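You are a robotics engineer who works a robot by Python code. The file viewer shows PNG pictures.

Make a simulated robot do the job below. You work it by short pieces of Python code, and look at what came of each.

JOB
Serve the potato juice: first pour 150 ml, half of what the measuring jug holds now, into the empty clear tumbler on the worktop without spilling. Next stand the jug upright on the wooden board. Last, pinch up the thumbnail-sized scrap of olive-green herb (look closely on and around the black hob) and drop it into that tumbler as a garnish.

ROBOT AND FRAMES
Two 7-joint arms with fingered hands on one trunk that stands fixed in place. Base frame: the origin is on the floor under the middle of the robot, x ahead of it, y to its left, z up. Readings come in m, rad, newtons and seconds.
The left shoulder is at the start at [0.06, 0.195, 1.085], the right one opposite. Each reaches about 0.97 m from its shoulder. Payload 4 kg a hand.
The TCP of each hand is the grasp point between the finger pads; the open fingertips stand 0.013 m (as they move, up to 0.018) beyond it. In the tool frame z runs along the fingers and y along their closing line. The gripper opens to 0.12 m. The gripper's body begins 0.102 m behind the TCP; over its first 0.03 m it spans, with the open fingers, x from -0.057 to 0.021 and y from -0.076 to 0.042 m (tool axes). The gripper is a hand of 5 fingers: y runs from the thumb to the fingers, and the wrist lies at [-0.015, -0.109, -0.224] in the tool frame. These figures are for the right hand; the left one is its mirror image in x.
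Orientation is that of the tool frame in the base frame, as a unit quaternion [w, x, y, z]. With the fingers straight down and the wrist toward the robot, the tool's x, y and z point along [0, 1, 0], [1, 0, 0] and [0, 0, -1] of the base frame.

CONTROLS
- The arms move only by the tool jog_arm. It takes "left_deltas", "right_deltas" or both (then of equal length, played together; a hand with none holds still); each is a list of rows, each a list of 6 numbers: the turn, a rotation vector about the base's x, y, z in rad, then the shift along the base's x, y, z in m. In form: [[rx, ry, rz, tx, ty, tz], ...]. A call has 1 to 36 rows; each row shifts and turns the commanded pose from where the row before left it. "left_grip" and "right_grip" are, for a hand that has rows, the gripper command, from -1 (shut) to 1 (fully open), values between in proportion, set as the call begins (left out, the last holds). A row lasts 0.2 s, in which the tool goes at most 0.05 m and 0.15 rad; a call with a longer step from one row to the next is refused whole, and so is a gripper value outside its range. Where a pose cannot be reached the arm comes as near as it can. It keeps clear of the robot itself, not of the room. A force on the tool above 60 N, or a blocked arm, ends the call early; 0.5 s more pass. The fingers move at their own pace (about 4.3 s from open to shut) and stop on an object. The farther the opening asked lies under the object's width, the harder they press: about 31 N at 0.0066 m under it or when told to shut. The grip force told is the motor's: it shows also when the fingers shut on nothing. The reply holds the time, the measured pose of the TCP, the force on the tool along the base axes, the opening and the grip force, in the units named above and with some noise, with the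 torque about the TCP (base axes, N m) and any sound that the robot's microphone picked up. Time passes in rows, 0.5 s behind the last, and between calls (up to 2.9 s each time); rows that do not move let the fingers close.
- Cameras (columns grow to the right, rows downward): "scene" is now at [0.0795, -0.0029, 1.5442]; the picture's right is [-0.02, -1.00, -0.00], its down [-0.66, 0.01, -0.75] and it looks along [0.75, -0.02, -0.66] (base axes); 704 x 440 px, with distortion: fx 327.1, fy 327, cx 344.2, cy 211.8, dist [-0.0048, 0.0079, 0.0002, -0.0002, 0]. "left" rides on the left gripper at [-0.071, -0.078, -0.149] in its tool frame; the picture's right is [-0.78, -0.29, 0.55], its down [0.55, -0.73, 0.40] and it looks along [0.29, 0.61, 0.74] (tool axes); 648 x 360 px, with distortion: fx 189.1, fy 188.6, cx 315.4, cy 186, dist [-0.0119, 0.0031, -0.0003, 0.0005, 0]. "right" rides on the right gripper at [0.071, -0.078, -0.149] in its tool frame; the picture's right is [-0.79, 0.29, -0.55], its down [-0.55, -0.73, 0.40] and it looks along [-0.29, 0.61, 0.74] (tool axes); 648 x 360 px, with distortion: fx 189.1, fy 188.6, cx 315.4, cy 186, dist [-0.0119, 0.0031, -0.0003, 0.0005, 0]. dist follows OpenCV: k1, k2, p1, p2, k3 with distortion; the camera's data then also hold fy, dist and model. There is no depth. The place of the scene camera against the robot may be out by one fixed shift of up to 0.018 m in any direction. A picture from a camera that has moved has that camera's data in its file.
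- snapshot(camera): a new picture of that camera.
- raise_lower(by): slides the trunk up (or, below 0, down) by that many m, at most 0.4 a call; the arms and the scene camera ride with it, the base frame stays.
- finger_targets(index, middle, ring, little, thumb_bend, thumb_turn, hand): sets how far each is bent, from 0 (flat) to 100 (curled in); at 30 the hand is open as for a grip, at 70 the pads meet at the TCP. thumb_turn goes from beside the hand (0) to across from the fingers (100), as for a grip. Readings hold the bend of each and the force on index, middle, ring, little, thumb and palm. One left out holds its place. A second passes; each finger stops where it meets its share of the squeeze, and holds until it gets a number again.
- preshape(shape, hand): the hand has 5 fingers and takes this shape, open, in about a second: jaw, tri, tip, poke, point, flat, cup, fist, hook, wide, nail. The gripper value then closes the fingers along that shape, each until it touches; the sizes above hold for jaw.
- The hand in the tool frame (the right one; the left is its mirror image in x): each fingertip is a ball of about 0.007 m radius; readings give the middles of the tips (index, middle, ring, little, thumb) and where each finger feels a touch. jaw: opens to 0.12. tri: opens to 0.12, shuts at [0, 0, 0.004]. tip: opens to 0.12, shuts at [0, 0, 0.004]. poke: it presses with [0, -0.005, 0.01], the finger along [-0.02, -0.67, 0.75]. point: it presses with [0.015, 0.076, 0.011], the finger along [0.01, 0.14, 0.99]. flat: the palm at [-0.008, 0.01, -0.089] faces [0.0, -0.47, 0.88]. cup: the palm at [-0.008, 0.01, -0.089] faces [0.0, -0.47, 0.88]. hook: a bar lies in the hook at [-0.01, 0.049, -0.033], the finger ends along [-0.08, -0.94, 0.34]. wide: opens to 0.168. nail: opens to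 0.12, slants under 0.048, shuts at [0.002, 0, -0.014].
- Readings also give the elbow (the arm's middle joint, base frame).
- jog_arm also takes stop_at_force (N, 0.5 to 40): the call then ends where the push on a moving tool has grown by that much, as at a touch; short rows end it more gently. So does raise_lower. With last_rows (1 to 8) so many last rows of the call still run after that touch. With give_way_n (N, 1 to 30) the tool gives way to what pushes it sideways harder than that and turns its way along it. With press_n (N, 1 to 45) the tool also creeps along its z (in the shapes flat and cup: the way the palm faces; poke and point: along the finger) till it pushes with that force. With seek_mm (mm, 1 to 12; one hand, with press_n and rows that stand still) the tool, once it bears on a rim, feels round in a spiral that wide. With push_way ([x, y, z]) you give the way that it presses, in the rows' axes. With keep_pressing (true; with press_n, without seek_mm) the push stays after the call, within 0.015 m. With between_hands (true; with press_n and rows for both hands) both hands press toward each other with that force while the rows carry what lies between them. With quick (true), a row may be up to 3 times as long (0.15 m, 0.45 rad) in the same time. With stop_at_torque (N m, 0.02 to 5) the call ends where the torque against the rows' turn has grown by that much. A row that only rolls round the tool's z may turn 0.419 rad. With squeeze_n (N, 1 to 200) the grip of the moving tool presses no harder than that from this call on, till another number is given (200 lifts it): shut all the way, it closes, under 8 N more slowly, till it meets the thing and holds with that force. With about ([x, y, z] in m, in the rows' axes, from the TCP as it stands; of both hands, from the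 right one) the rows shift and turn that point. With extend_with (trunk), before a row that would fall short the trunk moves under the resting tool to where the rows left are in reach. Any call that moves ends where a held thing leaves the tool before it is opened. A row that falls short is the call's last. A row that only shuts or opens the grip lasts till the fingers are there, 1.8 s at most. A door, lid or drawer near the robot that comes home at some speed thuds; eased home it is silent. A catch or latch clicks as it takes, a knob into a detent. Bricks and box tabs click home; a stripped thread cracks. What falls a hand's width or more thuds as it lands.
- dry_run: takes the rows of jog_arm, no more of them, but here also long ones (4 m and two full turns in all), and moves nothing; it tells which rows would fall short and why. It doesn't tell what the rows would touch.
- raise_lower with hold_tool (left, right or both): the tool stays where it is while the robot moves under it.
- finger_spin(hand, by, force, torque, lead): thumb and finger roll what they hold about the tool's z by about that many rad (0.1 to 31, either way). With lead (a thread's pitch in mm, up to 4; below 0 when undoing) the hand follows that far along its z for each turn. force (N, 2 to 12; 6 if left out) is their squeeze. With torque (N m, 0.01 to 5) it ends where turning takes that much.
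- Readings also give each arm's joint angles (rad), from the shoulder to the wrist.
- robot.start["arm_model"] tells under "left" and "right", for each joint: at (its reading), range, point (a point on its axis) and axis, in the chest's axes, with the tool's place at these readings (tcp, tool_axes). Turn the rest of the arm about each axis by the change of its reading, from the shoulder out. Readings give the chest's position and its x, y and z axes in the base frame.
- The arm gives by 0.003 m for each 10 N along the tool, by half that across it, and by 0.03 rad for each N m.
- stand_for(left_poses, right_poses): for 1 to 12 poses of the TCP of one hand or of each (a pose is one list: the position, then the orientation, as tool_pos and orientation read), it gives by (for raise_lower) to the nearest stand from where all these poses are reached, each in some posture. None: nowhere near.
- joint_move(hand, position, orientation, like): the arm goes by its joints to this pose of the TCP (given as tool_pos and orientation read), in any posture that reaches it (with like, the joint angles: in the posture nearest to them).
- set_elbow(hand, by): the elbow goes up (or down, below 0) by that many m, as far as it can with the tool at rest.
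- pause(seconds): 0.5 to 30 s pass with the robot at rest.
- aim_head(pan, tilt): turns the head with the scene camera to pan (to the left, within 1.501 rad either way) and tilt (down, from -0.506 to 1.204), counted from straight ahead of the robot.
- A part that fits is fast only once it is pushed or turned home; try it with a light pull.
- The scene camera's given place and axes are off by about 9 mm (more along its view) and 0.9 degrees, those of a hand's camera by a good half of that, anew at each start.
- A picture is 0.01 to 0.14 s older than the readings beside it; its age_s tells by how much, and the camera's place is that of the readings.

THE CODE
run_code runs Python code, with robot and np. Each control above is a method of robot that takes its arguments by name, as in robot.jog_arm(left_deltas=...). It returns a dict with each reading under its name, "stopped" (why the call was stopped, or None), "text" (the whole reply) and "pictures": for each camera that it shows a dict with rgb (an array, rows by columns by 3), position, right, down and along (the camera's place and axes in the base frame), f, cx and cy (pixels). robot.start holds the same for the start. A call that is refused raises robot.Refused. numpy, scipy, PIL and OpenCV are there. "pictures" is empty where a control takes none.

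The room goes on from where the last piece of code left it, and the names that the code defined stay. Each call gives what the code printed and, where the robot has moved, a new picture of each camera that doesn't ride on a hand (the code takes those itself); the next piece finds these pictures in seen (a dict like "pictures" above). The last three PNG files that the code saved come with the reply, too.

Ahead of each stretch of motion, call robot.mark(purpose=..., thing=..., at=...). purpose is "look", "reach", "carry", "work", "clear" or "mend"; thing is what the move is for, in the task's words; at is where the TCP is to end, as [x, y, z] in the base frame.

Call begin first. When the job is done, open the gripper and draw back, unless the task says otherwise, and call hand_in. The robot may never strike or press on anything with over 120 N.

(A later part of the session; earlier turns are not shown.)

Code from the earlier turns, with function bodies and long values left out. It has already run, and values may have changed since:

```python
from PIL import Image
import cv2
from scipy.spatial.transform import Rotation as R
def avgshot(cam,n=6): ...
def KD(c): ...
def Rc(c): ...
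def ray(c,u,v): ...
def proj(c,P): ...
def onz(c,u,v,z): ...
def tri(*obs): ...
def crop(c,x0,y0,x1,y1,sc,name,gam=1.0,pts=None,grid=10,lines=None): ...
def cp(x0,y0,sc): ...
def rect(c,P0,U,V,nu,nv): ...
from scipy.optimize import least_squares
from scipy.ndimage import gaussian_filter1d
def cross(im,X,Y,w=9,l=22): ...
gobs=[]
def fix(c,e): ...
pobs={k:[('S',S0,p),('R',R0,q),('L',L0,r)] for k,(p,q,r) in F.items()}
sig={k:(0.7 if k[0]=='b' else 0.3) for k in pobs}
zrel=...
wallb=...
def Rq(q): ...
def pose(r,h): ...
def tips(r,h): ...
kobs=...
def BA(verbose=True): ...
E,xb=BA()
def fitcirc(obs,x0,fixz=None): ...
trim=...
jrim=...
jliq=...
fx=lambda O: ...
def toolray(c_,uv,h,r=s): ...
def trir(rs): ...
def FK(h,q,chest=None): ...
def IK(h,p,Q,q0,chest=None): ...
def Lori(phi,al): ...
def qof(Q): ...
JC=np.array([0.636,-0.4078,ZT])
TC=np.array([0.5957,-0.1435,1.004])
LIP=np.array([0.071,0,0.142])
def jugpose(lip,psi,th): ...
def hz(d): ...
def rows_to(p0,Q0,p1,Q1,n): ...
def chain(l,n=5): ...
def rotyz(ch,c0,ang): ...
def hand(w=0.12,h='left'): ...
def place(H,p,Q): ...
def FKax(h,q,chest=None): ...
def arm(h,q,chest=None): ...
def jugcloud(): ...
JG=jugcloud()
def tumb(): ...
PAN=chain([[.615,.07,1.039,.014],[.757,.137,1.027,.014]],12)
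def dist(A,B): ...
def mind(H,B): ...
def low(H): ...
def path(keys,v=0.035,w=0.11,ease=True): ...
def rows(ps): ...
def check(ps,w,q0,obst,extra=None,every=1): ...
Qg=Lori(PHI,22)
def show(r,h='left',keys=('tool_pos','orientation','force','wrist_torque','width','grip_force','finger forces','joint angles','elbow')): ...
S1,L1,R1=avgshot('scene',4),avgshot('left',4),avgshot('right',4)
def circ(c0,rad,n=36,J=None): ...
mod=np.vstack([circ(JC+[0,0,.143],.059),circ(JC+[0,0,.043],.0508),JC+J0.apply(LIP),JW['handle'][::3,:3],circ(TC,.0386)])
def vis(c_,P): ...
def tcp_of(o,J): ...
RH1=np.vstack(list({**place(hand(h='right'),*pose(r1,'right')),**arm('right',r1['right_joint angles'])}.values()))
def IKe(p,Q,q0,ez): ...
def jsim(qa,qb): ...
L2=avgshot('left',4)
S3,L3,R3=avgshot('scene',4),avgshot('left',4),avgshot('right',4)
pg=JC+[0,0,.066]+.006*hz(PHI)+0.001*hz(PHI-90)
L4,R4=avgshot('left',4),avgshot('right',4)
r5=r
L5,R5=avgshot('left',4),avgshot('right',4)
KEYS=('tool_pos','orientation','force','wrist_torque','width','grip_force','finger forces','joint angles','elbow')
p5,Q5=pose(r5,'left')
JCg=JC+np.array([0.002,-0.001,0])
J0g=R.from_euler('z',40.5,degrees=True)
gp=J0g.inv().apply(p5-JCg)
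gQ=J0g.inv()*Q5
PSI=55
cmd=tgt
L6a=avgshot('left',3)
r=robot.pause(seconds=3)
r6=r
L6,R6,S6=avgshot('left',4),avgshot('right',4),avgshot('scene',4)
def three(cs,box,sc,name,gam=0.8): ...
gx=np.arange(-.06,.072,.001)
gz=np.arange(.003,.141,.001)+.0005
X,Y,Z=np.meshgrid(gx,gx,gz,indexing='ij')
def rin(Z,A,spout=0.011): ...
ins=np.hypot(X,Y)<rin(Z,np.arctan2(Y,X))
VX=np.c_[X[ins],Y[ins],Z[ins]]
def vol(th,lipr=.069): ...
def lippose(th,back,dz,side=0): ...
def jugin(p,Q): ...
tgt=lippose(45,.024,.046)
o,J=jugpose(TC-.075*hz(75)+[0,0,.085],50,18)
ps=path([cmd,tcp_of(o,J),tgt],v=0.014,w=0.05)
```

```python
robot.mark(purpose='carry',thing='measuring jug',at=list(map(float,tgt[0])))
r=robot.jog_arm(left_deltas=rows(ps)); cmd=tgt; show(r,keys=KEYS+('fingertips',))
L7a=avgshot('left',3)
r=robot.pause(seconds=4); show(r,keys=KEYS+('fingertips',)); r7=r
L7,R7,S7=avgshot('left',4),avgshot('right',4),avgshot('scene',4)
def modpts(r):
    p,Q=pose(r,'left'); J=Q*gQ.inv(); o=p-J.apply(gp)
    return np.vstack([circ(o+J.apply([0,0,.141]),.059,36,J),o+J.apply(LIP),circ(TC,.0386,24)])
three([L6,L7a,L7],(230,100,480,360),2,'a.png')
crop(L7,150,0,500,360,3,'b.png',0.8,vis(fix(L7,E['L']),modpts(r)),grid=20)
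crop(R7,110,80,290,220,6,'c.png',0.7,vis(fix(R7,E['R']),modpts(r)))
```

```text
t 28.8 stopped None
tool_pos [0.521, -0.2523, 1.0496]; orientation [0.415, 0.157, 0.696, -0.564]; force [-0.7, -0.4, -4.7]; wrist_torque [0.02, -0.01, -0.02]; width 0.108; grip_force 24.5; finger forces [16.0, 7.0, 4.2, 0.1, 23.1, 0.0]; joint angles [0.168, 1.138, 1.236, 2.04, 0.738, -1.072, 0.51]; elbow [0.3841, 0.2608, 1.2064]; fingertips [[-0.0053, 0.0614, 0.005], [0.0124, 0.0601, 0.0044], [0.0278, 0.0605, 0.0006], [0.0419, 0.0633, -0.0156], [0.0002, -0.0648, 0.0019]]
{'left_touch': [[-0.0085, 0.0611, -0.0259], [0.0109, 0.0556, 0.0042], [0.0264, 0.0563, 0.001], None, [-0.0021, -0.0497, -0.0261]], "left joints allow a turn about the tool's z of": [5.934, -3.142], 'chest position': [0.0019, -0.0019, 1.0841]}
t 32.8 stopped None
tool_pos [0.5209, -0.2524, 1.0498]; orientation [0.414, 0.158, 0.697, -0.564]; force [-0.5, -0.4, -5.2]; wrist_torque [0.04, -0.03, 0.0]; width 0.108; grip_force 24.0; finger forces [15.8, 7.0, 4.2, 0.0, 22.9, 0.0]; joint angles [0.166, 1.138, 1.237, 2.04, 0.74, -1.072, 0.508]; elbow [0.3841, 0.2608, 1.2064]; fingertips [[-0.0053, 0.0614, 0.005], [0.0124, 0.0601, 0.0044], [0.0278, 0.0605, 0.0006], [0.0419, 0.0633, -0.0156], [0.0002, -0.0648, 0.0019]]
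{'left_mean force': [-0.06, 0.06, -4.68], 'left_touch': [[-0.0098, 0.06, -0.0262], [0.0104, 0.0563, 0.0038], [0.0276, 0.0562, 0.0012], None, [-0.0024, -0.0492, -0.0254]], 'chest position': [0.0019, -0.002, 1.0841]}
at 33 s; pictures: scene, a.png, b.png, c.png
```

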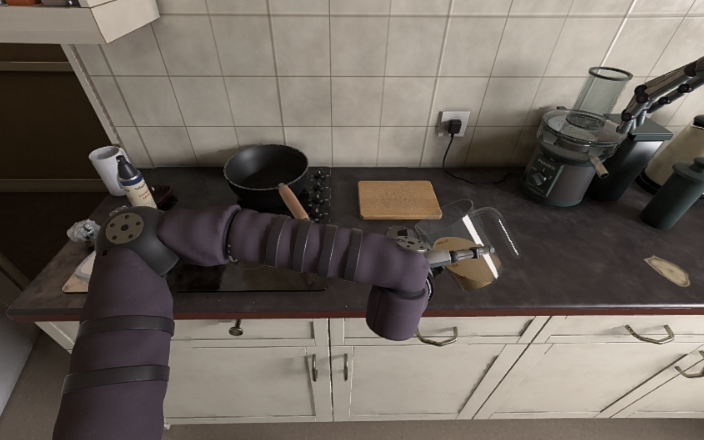

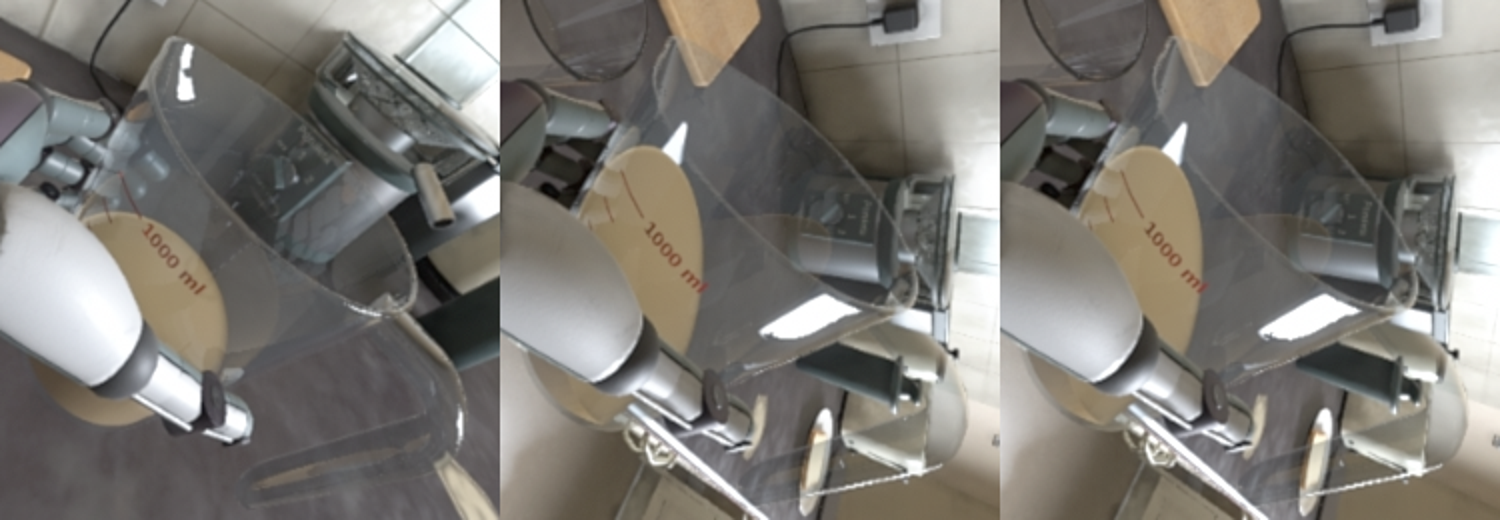

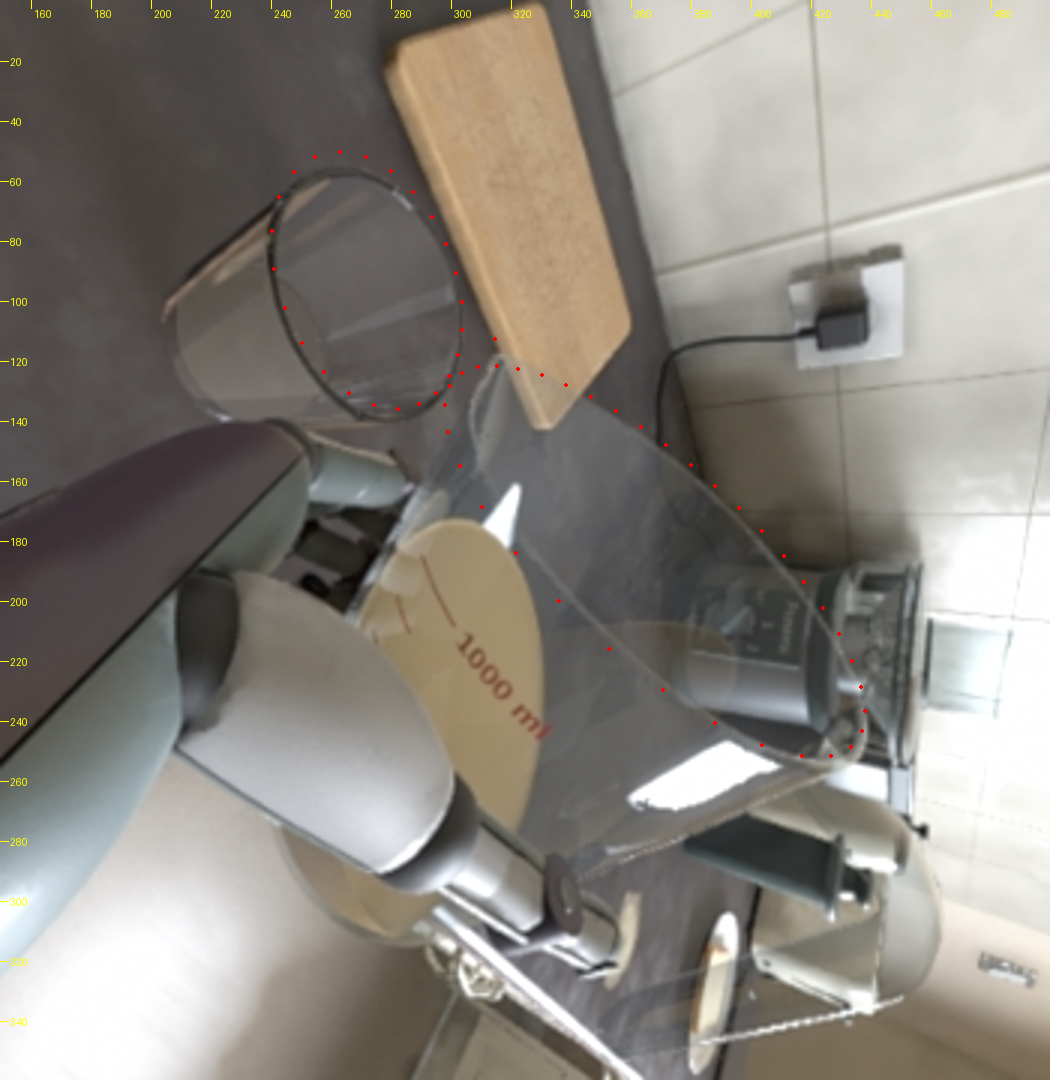

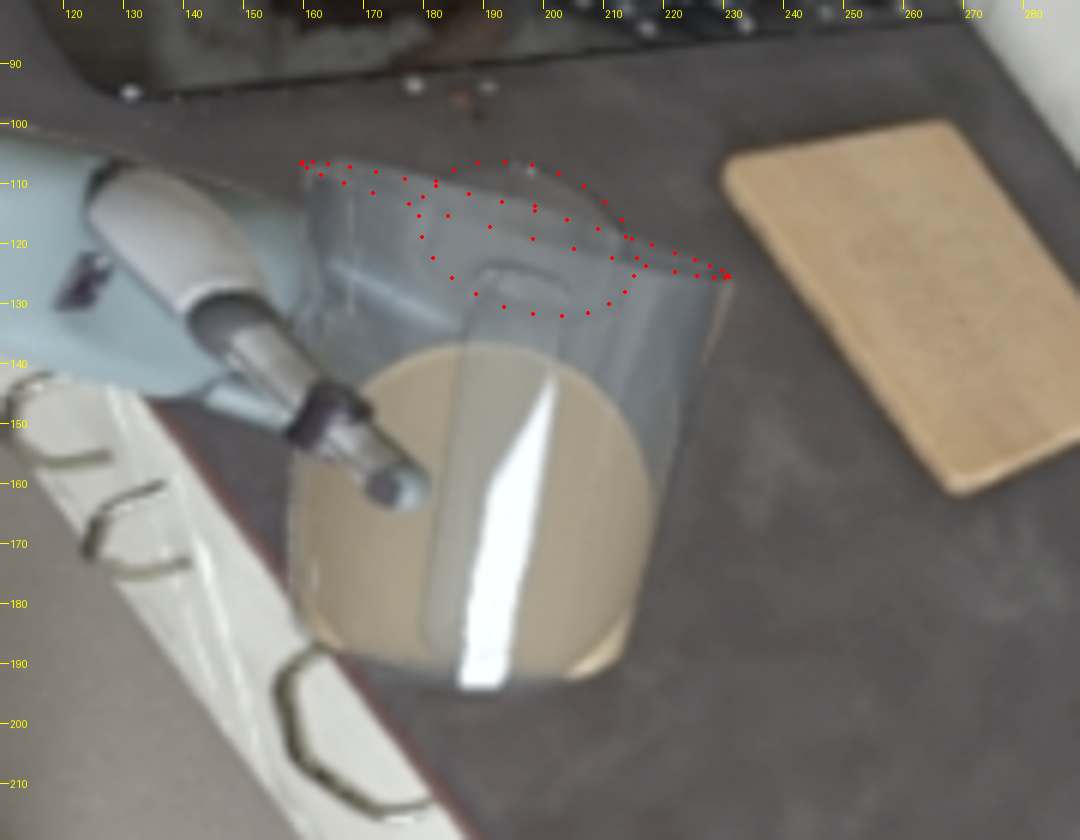

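```python
def gridpt(i,j):
    xw,y0,z0,pt,yaw,zt,pt2=xb[18:25]; return np.array([xw+np.sin(yaw)*i*pt,y0-np.cos(yaw)*i*pt,z0-j*pt2])
new=[(L1,[(1,2),(2,2),(3,2),(4,2),(3,1),(4,1)]),(L3,[(0,2),(1,2),(2,2),(3,2),(2,1),(3,1),(4,1)]),(L2,[(1,2),(2,2),(3,2),(4,2)]),(L7,[(2,2),(3,2),(4,2),(2,1),(3,1),(1,2)]),(L4,[(2,2),(3,2),(4,2)])]
tiles=[];cand=[]
for c_,l in new:
    cf=fix(c_,E['L'])
    for i,j in l:
        g=gridpt(i,j); im=rect(cf,g+[0,.04,.04],[0,-.001,0],[0,0,-.001],81,81)
        X2,Y2=cross(im,40,40,w=14,l=22); uv=proj(cf,g+[0,.04-X2*.001,.04-Y2*.001])[0]
        t=cv2.resize(im,(162,162)); t=np.clip((t.astype(float)-t.mean())*2.5+150,0,255).astype(np.uint8)
        if np.isfinite(X2+Y2): cv2.circle(t,(int(X2*2+1),int(Y2*2+1)),2,(255,0,0),-1)
        cv2.putText(t,str(len(cand)),(2,15),0,.5,(255,0,0)); tiles.append(t); cand.append(('L',c_,i,j,uv))
while len(tiles)%7: tiles.append(tiles[0]*0)
Image.fromarray(np.vstack([np.hstack(tiles[k:k+7]) for k in range(0,len(tiles),7)])).save('a.png')
crop(L7,195,0,375,185,6,'b.png',0.7)
```

```text
code6:8: RuntimeWarning: invalid value encountered in scalar divide
  return k+0.5*(pr[k-1]-pr[k+1])/(pr[k-1]-2*pr[k]+pr[k+1])-w
at 33 s; pictures: a.png, b.png
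```

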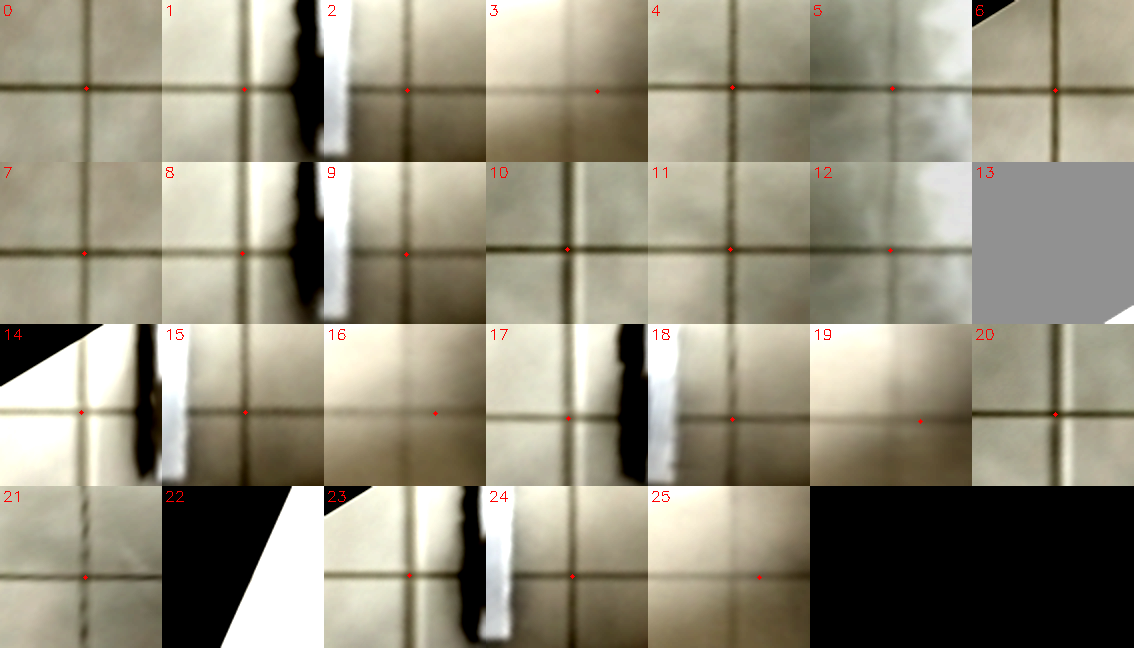

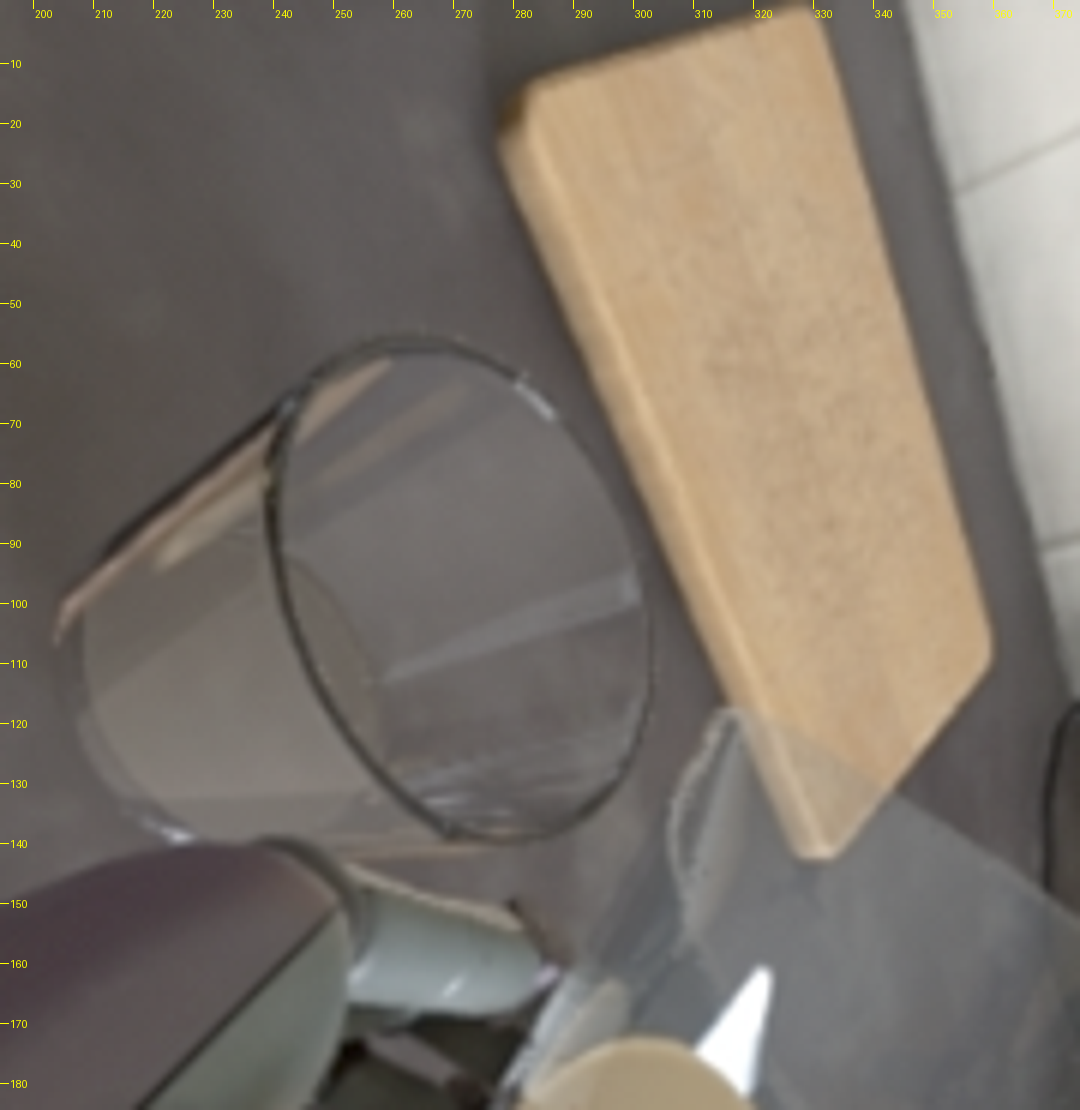

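```python
gobs+= [cand[k] for k in (0,1,2,4,5,6,7,8,9,10,11,12,14,15,17,18,20,21,23,24)]
g7=cp(195,0,6)
trim.append(('L',L7,[g7(*p) for p in[(272,490),(290,420),(345,363),(415,344),(490,365),(570,432),(625,530),(652,650),(632,760),(590,812),(510,838),(420,808),(345,732),(293,625)]]))
pobs['bNR'].append(('L',L7,g7(820,873))); pobs['bFR'].append(('L',L7,g7(999,652))); pobs['bNL'].append(('L',L7,g7(520,88)))
circs={'trim':(trim,[.596,-.144,1.004,.0386]),'jrim':(jrim,[.636,-.408,1.055,.059]),'jliq':(jliq,[.636,-.408,.957,.0505])}
def BA(verbose=True):
    names=list(pobs)
    P0=[tri(*[(c_,*uv) for _,c_,uv in pobs[n]])[0] for n in names]
    nc=len(circs)*4
    x0=np.r_[np.zeros(18),1.02,0.015,1.37,0.15,0,0.92,0.15,np.ravel([v[1] for v in circs.values()]),np.ravel(P0)]
    def res(x):
        E={'S':x[:6],'R':x[6:12],'L':x[12:18]}; xw,y0,z0,pt,yaw,zt,pt2=x[18:25]; C=x[25:25+nc].reshape(-1,4); P=x[25+nc:].reshape(-1,3)
        cache={}
        def fc(k,c_):
            if id(c_) not in cache: cache[id(c_)]=fix(c_,E[k])
            return cache[id(c_)]
        r=list(E['S']/np.array([.008,.008,.011,.009,.009,.009]))+list(E['R']/np.array([.0025,.0025,.004,.005,.005,.005]))+list(E['L']/np.array([.0025,.0025,.004,.005,.005,.005]))
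        for k,c_,i,j,uv in gobs:
            r+=list((proj(fc(k,c_),[xw+np.sin(yaw)*i*pt,y0-np.cos(yaw)*i*pt,z0-j*pt2])[0]-uv)/0.35)
        for k,c_,uv in wallb:
            p=onz(fc(k,c_),*uv,zt); r.append((p[0]-xw-np.tan(yaw)*(y0-p[1]))/0.003)
        for k,c_,p,uv,sg in kobs: r+=list((proj(fc(k,c_),p)[0]-uv)/sg/1.5)
        for (ob,_),cc in zip(circs.values(),C):
            for k,c_,l in ob:
                for uv in l: r.append((np.hypot(*(onz(fc(k,c_),*uv,cc[2])[:2]-cc[:2]))-cc[3])/0.0013)
        for n,p in zip(names,P):
            for k,c_,uv in pobs[n]: r+=list((proj(fc(k,c_),p)[0]-uv)/sig.get(n,0.4))
            if n in zrel: r.append((p[2]-zt-zrel[n][0])/zrel[n][1])
        bz=[p[2] for n,p in zip(names,P) if n[0]=='b']; r+=list((np.array(bz)-np.mean(bz))/0.001)
        return np.array(r)
    o=least_squares(res,x0,x_scale=0.01); x=o.x; sd=np.sqrt(np.diag(np.linalg.inv(o.jac.T@o.jac)))
    print('cost',2*o.cost,len(o.fun)-len(x)); print(x[:18].reshape(3,6).round(4)); print(x[18:25].round(4),sd[18:25].round(4)); print(x[25:25+nc].reshape(-1,4))
    for n,p,s_ in zip(names,x[25+nc:].reshape(-1,3),sd[25+nc:].reshape(-1,3)): print(n,p.round(4),s_.round(4))
    return {'S':x[:6],'R':x[6:12],'L':x[12:18]},x
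Eold=E
E,xb=BA()
L7f=fix(L7,E['L']); R7f=fix(R7,E['R'])
tfloor=[g7(*p) for p in[(85,650),(100,590),(200,535),(290,560),(350,625),(378,700),(372,770),(150,800),(100,730)]]
def fitaxis(cf,l,x0):
    o=least_squares(lambda x:[np.hypot(*(onz(cf,*uv,x[0])[:2]-xb[25:27]))-x[1] for uv in l],x0); return o.x,np.std(o.fun)
print('floor',fitaxis(L7f,tfloor,[.92,.03]))
p,Q=pose(r7,'left'); J=Q*gQ.inv(); lipm=p+J.apply(LIP-gp); o_,d_7=ray(L7f,*g7(727,713)); lip7=o_+d_7*((lipm-o_)@d_7); print(lipm,lip7, lip7-xb[25:28], (lip7-xb[25:28])@hz(PSI),(lip7-xb[25:28])@hz(PSI+90))
```

```text
cost 176.8981230350589 256
[[ 0.0015  0.0125  0.0154  0.0005  0.003  -0.0075]
 [-0.0025  0.0033  0.0042 -0.0057  0.0012  0.0003]
 [-0.0003 -0.004   0.0003 -0.0007  0.0068  0.0043]]
[ 1.0224  0.014   1.3586  0.1493 -0.006   0.9102  0.149 ] [0.0009 0.0004 0.0004 0.0002 0.0015 0.0011 0.0003]
[[ 0.5954 -0.1458  1.0023  0.0387]
 [ 0.6356 -0.4103  1.0552  0.0595]
 [ 0.6352 -0.4098  0.9545  0.0509]]
w1 [0.6718 0.0062 0.9138] [0.0009 0.0006 0.0015]
w2 [0.6398 0.013  0.9133] [0.0008 0.0006 0.0015]
red [0.6569 0.0026 0.9126] [0.0009 0.0005 0.0015]
bFL [ 0.9226 -0.0656  0.9248] [0.0027 0.0012 0.0019]
bFR [ 0.9228 -0.2953  0.9247] [0.0026 0.0014 0.0018]
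bNR [ 0.754  -0.2946  0.9239] [0.0017 0.0013 0.0017]
bNL [ 0.7539 -0.067   0.925 ] [0.0018 0.0007 0.0017]
c1 [ 0.4798 -0.0201  0.9113] [0.0008 0.0007 0.0013]
c2 [ 0.5434 -0.041   0.9114] [0.0007 0.0006 0.0013]
herb [0.607  0.3935 0.9211] [0.0011 0.0016 0.0018]
floor (array([0.9228, 0.0319]), np.float64(0.0010339220044494404))
[ 0.5811 -0.1635  1.0508] [ 0.5804 -0.1671  1.0517] [-0.015  -0.0214  0.0493] -0.026122894020453296 7.750193115125814e-05
at 33 s; pictures: none, as the robot has not moved
```

```python
TC=xb[25:28].copy(); ZT=xb[23]; BC=np.array([0.838,-0.1806,0.9247])
# jug-in-hand correction from the lip seen in the hand camera
gp=gp-J.inv().apply(lip7-lipm)
err=pose(r7,'left')[0]-cmd[0]; print('track err',err)
def lipcmd(th,back,dz,side=0):
    p,Q=lippose(th,back,dz,side); return (p-err,Q)
tgt=lipcmd(55,.017,.034)
ps=path([cmd,tgt],v=0.005,w=0.025)
check(ps,.112,r7['left_joint angles'],{'tumb':tumb()},jugin,3)
robot.mark(purpose='work',thing='pour potato juice into the tumbler',at=list(map(float,lipcmd(65,.016,.028)[0])))
r=robot.jog_arm(left_deltas=rows(ps)+[[0.]*6]*8); cmd=tgt; show(r,keys=KEYS); r8=r
L8,R8=avgshot('left',3),avgshot('right',3)
crop(L8,195,30,375,215,6,'b.png',0.7)
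crop(R8,140,80,260,220,6,'c.png',0.7)
```

```text
track err [-0.0013 -0.      0.0006]
0 [ 0.522 -0.252  1.049] tumb=middle:19 low jug:56 e0.0
3 [ 0.524 -0.25   1.05 ] tumb=index:18 low little:56 e0.0
6 [ 0.527 -0.247  1.051] tumb=index:14 low little:56 e0.0
9 [ 0.529 -0.244  1.052] tumb=index:12 low little:56 e0.0
t 36.3 stopped None
tool_pos [0.5275, -0.2442, 1.0515]; orientation [0.389, 0.098, 0.674, -0.62]; force [0.0, -0.3, -5.5]; wrist_torque [0.01, -0.03, 0.0]; width 0.1082; grip_force 24.2; finger forces [16.4, 7.0, 3.8, 0.1, 22.6, 0.1]; joint angles [0.246, 1.182, 1.279, 2.053, 0.719, -0.995, 0.602]; elbow [0.3875, 0.2793, 1.1831]
{'left_mean force': [-0.27, 0.05, -4.72], 'left_touch': [[-0.0073, 0.06, -0.0269], [0.0107, 0.0561, 0.0045], [0.0268, 0.0562, 0.0017], None, [-0.0025, -0.0502, -0.0259]], "left joints allow a turn about the tool's z of": [6.109, -2.793], 'chest position': [0.0019, -0.0019, 1.0841]}
at 36 s; pictures: scene, b.png, c.png
```

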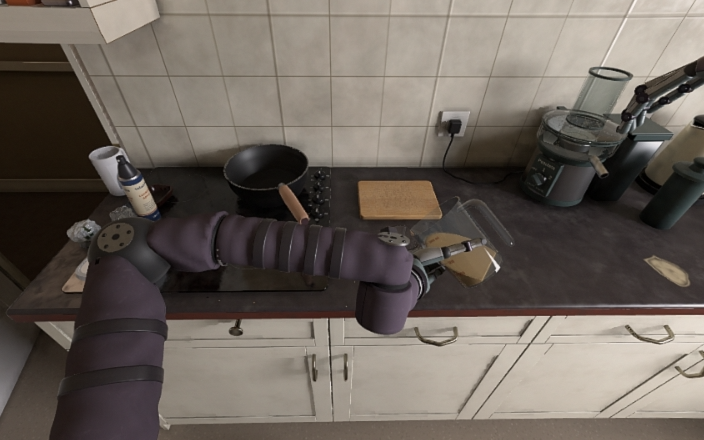

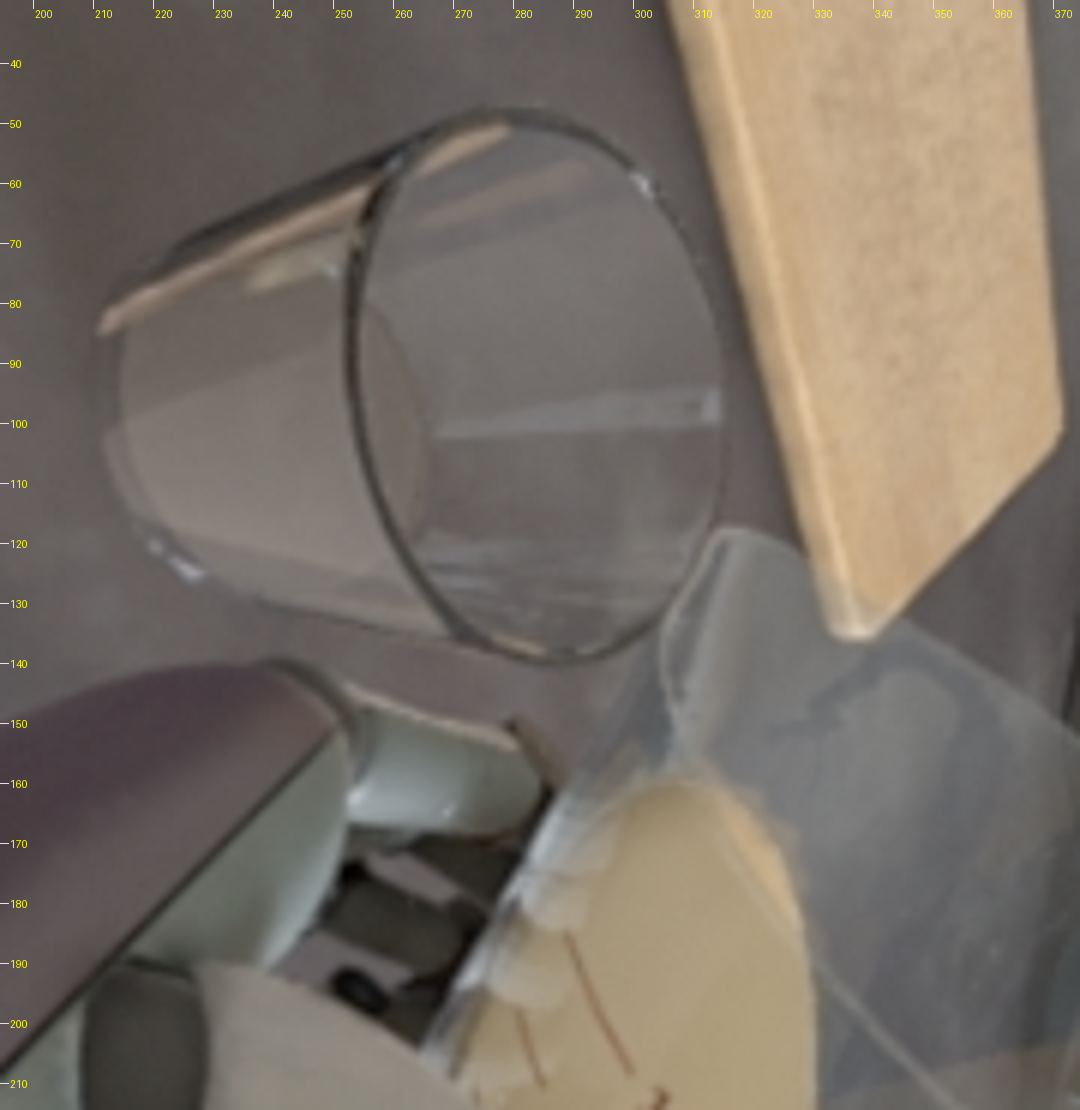

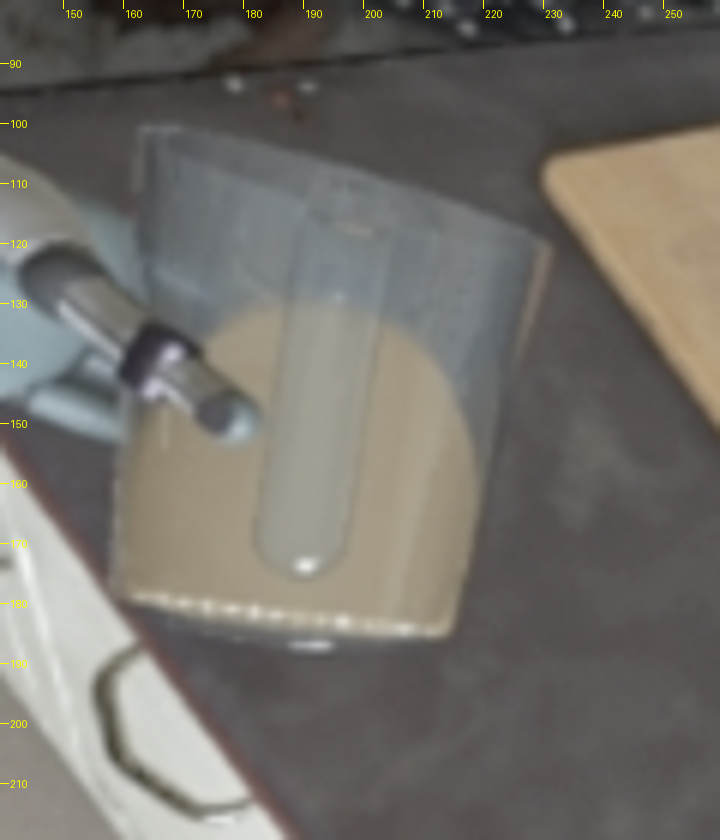

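```python
ZF=0.9225
def rt(z): return .0318+(.0377-.0318)*(z-ZF)/(TC[2]-ZF)
def vt(z): return np.pi*(z-ZF)/3*(rt(ZF)**2+rt(ZF)*rt(z)+rt(z)**2)*1e6
def hull(cf,z):
    m=np.zeros((360*4,648*4),np.uint8); P=proj(cf,np.vstack([circ([*TC[:2],ZF],rt(ZF)),circ([*TC[:2],z],rt(z))]))
    cv2.fillConvexPoly(m,cv2.convexHull(((P+.5)*4-.5).round().astype(np.int32)),255); return cv2.resize(m,(648,360),interpolation=cv2.INTER_AREA)>127
def tan(c_):
    a_=cv2.GaussianBlur(c_['rgb'].astype(np.float32),(3,3),0); return ((a_[...,1]-a_[...,2])/(a_[...,1]+1)>0.2)&(a_[...,1]>60)
def frac(c_):
    cf=fix(c_,E['L']); return tan(c_)[hull(cf,ZF+.002)].mean()
print('base',frac(L8))
TH=55.; log=[]
def lipat(th): return lipcmd(th,np.interp(th,[55,60,70],[.017,.015,.013]),np.interp(th,[55,62,72],[.034,.030,.024]))
def tilt(th,n,hold=0):
    global TH,cmd
    ps=[cmd]+[lipat(t) for t in np.linspace(TH,th,n+1)[1:]]
    r=robot.jog_arm(left_deltas=rows(ps)+[[0.]*6]*hold); TH=th; cmd=ps[-1]
    c_=robot.snapshot(camera='left')['pictures']['left']; log.append((th,r,c_))
    print(th,r['time_s'],r['stopped'],r['left_force'],r.get('left_mean force'),round(frac(c_),2)); return r,c_
for th,n in((59,5),(61,3),(63,3),(65,3),(67,3)):
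    r,c_=tilt(th,n)
    if r['stopped'] or frac(c_)>0.3 or tan(c_)[115:140,305:325].mean()>tan(L8)[115:140,305:325].mean()+0.1: break
r=robot.pause(seconds=2); show(r,keys=KEYS)
L9,R9=avgshot('left',2),avgshot('right',2)
three([l[2] for l in log[-3:]]+[L9],(195,10,345,200),3,'a.png')
crop(L9,195,10,375,195,6,'b.png',0.7)
```

```text
base 0.0
59 37.7 None [-0.4, -0.4, -4.8] None 0.0
t 40.3 stopped None
tool_pos [0.5286, -0.2411, 1.0561]; orientation [0.38, 0.073, 0.663, -0.641]; force [0.0, -0.1, -5.2]; wrist_torque [0.01, -0.02, 0.01]; width 0.1082; grip_force 23.8; finger forces [16.3, 7.0, 3.7, 0.1, 22.5, 0.0]; joint angles [0.283, 1.208, 1.311, 2.058, 0.716, -0.972, 0.627]; elbow [0.3901, 0.2879, 1.1718]
{'left_mean force': [-0.08, 0.03, -4.51], 'left_touch': [[-0.0073, 0.0597, -0.027], [0.011, 0.0562, 0.003], [0.0271, 0.0567, 0.0021], None, [-0.002, -0.05, -0.0257]], 'chest position': [0.0019, -0.0019, 1.084]}
at 40 s; pictures: scene, a.png, b.png
```

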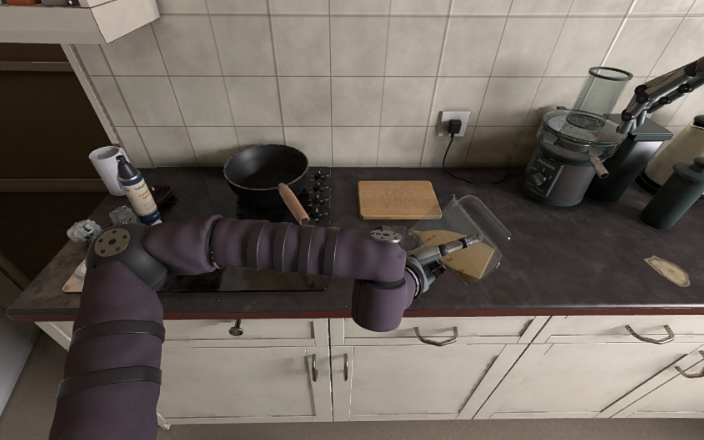

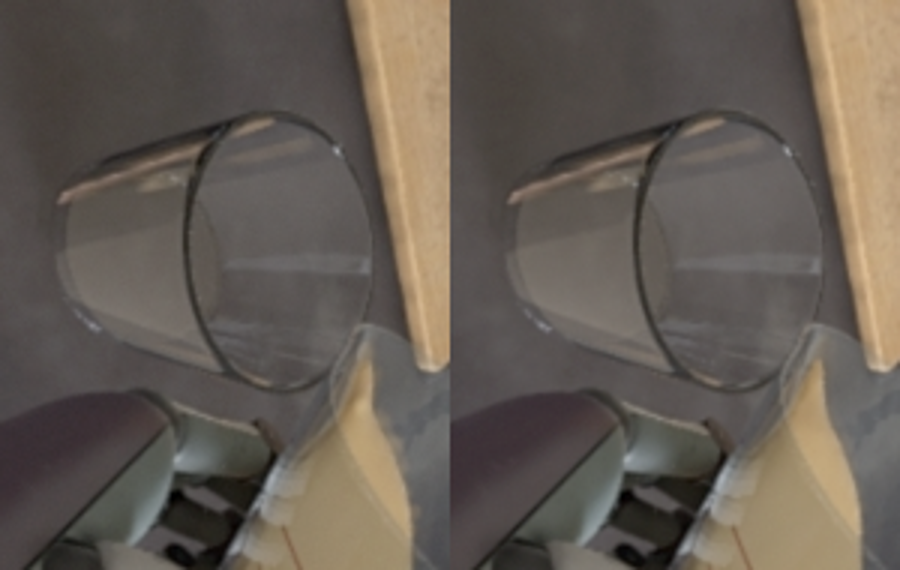

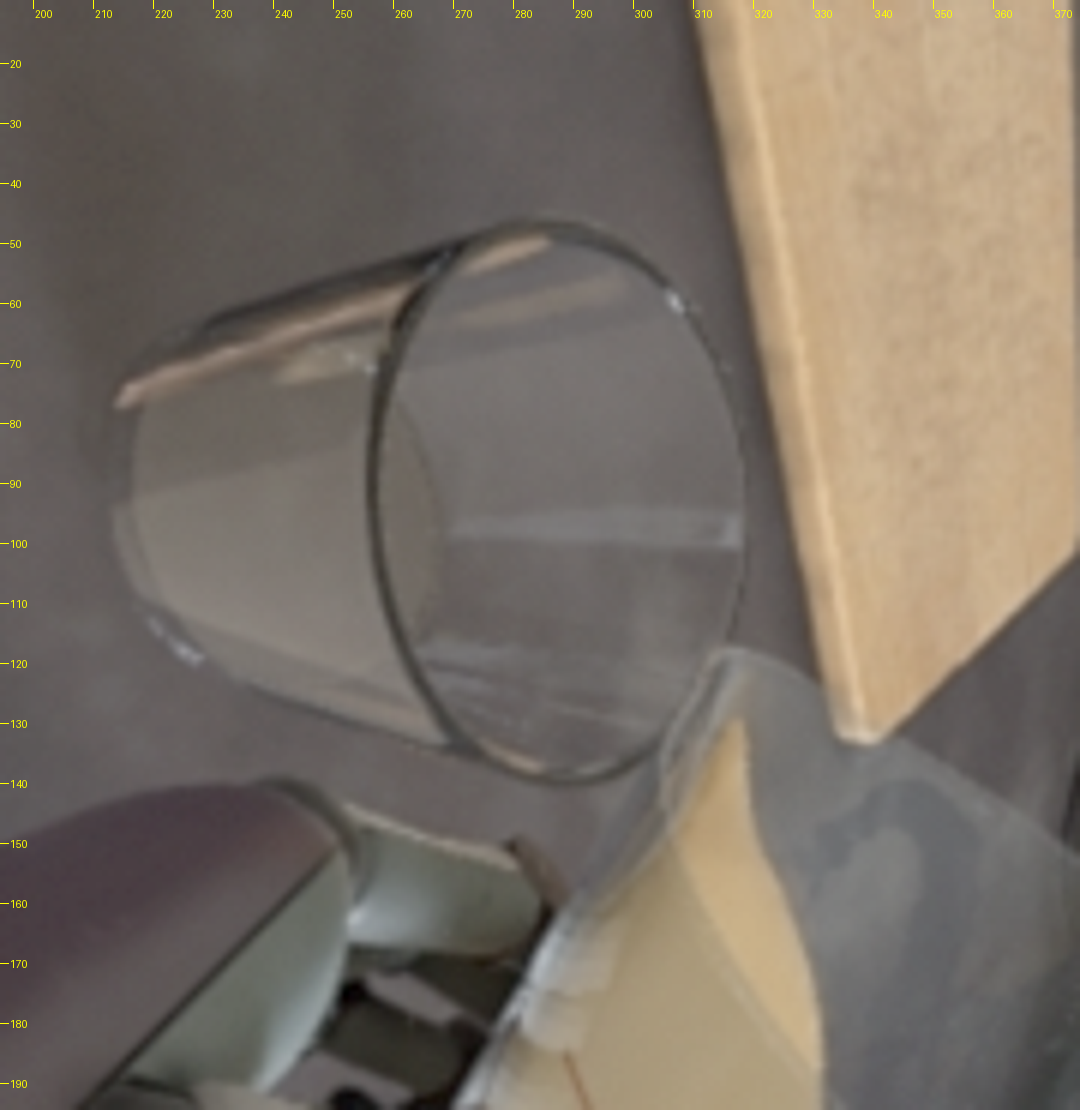

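```python
r,c_=tilt(65,9)
r=robot.pause(seconds=1); show(r,keys=KEYS)
L10=avgshot('left',1)
three([c_,L10],(195,10,345,200),4,'a.png')
cf=fix(L10,E['L'])
crop(L10,195,10,375,195,6,'b.png',0.7,np.vstack([proj(cf,circ([*TC[:2],z],rt(z))) for z in(ZF,)]+[proj(cf,circ(TC,.0387))]))
```

```text
65 42.4 None [-0.6, -0.2, -5.4] None 0.9
t 44.2 stopped None
tool_pos [0.5323, -0.238, 1.0644]; orientation [-0.362, -0.038, -0.647, 0.67]; force [0.2, -0.8, -4.3]; wrist_torque [0.03, 0.01, -0.02]; width 0.1074; grip_force 24.0; finger forces [17.6, 6.8, 3.6, 0.1, 23.6, 0.1]; joint angles [0.321, 1.232, 1.34, 2.054, 0.723, -0.925, 0.67]; elbow [0.3906, 0.298, 1.1606]
{'left_mean force': [0.04, -0.07, -3.94], 'left_touch': [[-0.0092, 0.06, -0.0275], [0.0105, 0.0562, 0.004], [0.0275, 0.0554, 0.0015], None, [-0.0026, -0.0497, -0.0257]], 'chest position': [0.0019, -0.0018, 1.084]}
at 45 s; pictures: scene, a.png, b.png
```

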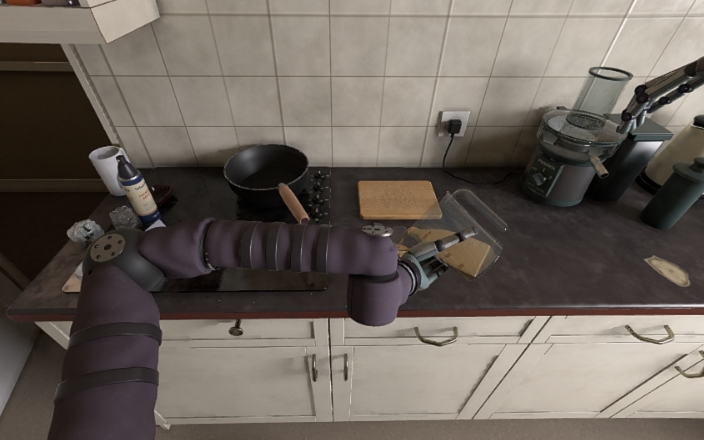

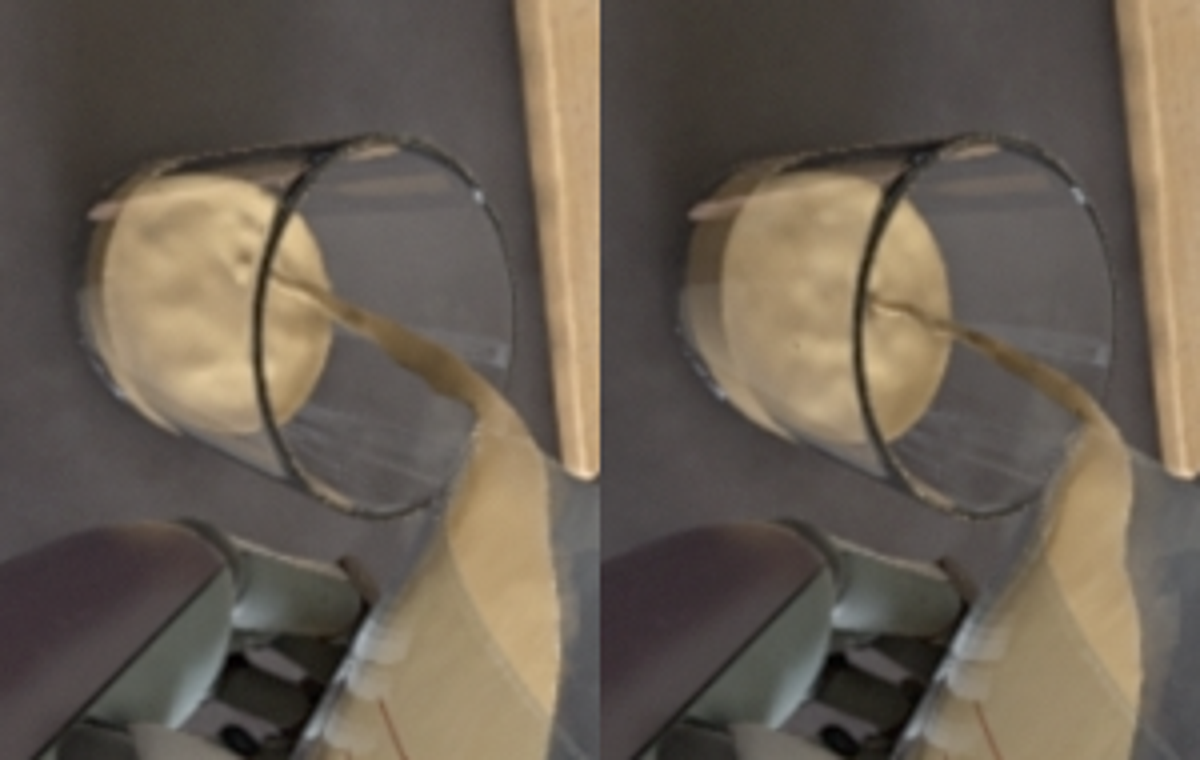

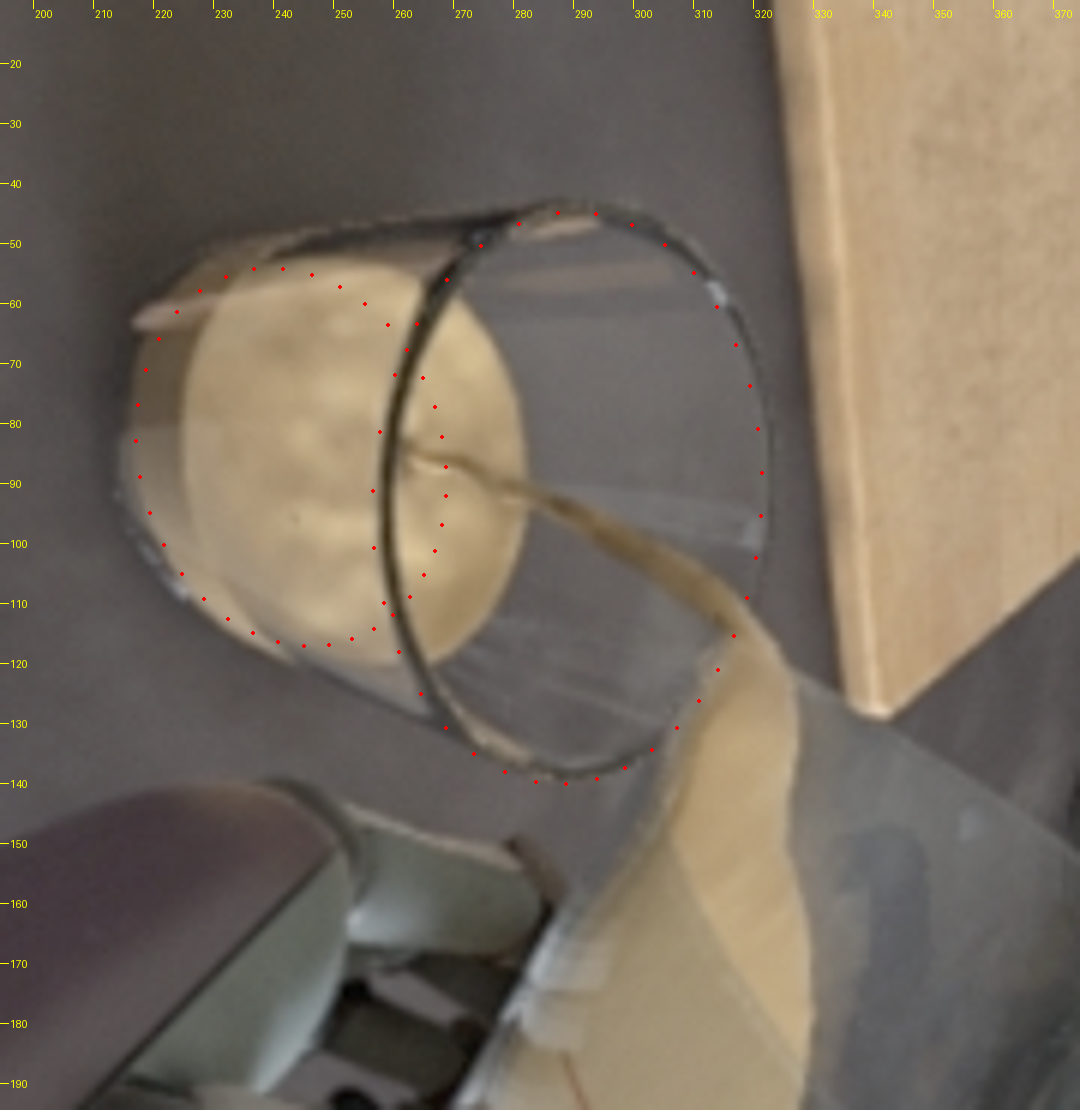

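```python
from scipy.ndimage import map_coordinates
def samp(img,P): return map_coordinates(img,[P[:,1],P[:,0]],order=1)
def rimoff(c_):
    cf=fix(c_,E['L']); g=c_['rgb'].astype(np.float32).mean(2); g=cv2.GaussianBlur(g,(0,0),.7)/cv2.GaussianBlur(g,(0,0),2.5)
    P=proj(cf,circ(TC,.0387,90)); best=min((samp(g,P+[du,dv]).mean(),du,dv) for du in np.arange(-4,4,.25) for dv in np.arange(-4,4,.25)); return np.array(best[1:])
def level(c_):
    cf=fix(c_,E['L']); off=rimoff(c_); a_=c_['rgb'].astype(np.float32); ch=a_[...,0]+0.3*(a_[...,0]-a_[...,2])
    az=np.degrees(np.arctan2(*(TC-cf['position'])[[1,0]])); A=np.array([hz(az+t) for t in np.linspace(-45,45,25)])
    zs=np.arange(ZF-.004,.99,.00025); sc=[]
    for z in zs:
        f=lambda z:samp(ch,proj(cf,np.array([*TC[:2],z])+A*rt(z))+off)
        sc.append(np.median(f(z-.002)-f(z+.002)))
    z=zs[np.argmax(gaussian_filter1d(np.array(sc),3))]; return round(z,4),round(vt(z),1),off
print(level(c_),level(L10))
L11=avgshot('left',1); z,v,off=level(L11); print(z,v,off)
r=robot.pause(seconds=1); print(r['time_s'],r['left_mean force'])
L12=avgshot('left',1); z,v,off=level(L12); print(z,v,off)
cf=fix(L12,E['L'])
crop(L12,195,10,375,195,6,'b.png',0.7,np.vstack([proj(cf,circ([*TC[:2],z_],rt(z_))) for z_ in(ZF,z)]+[proj(cf,circ(TC,.0387))])+off)
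```

```text
(np.float64(0.9345), np.float64(39.2), array([ 1.75, -1.25])) (np.float64(0.9435), np.float64(70.0), array([ 1.75, -1.  ]))
0.9502 94.0 [ 1.75 -1.  ]
49.7 [-0.04, -0.11, -3.81]
0.9525 102.1 [ 1.75 -1.  ]
at 50 s; pictures: scene, b.png
```

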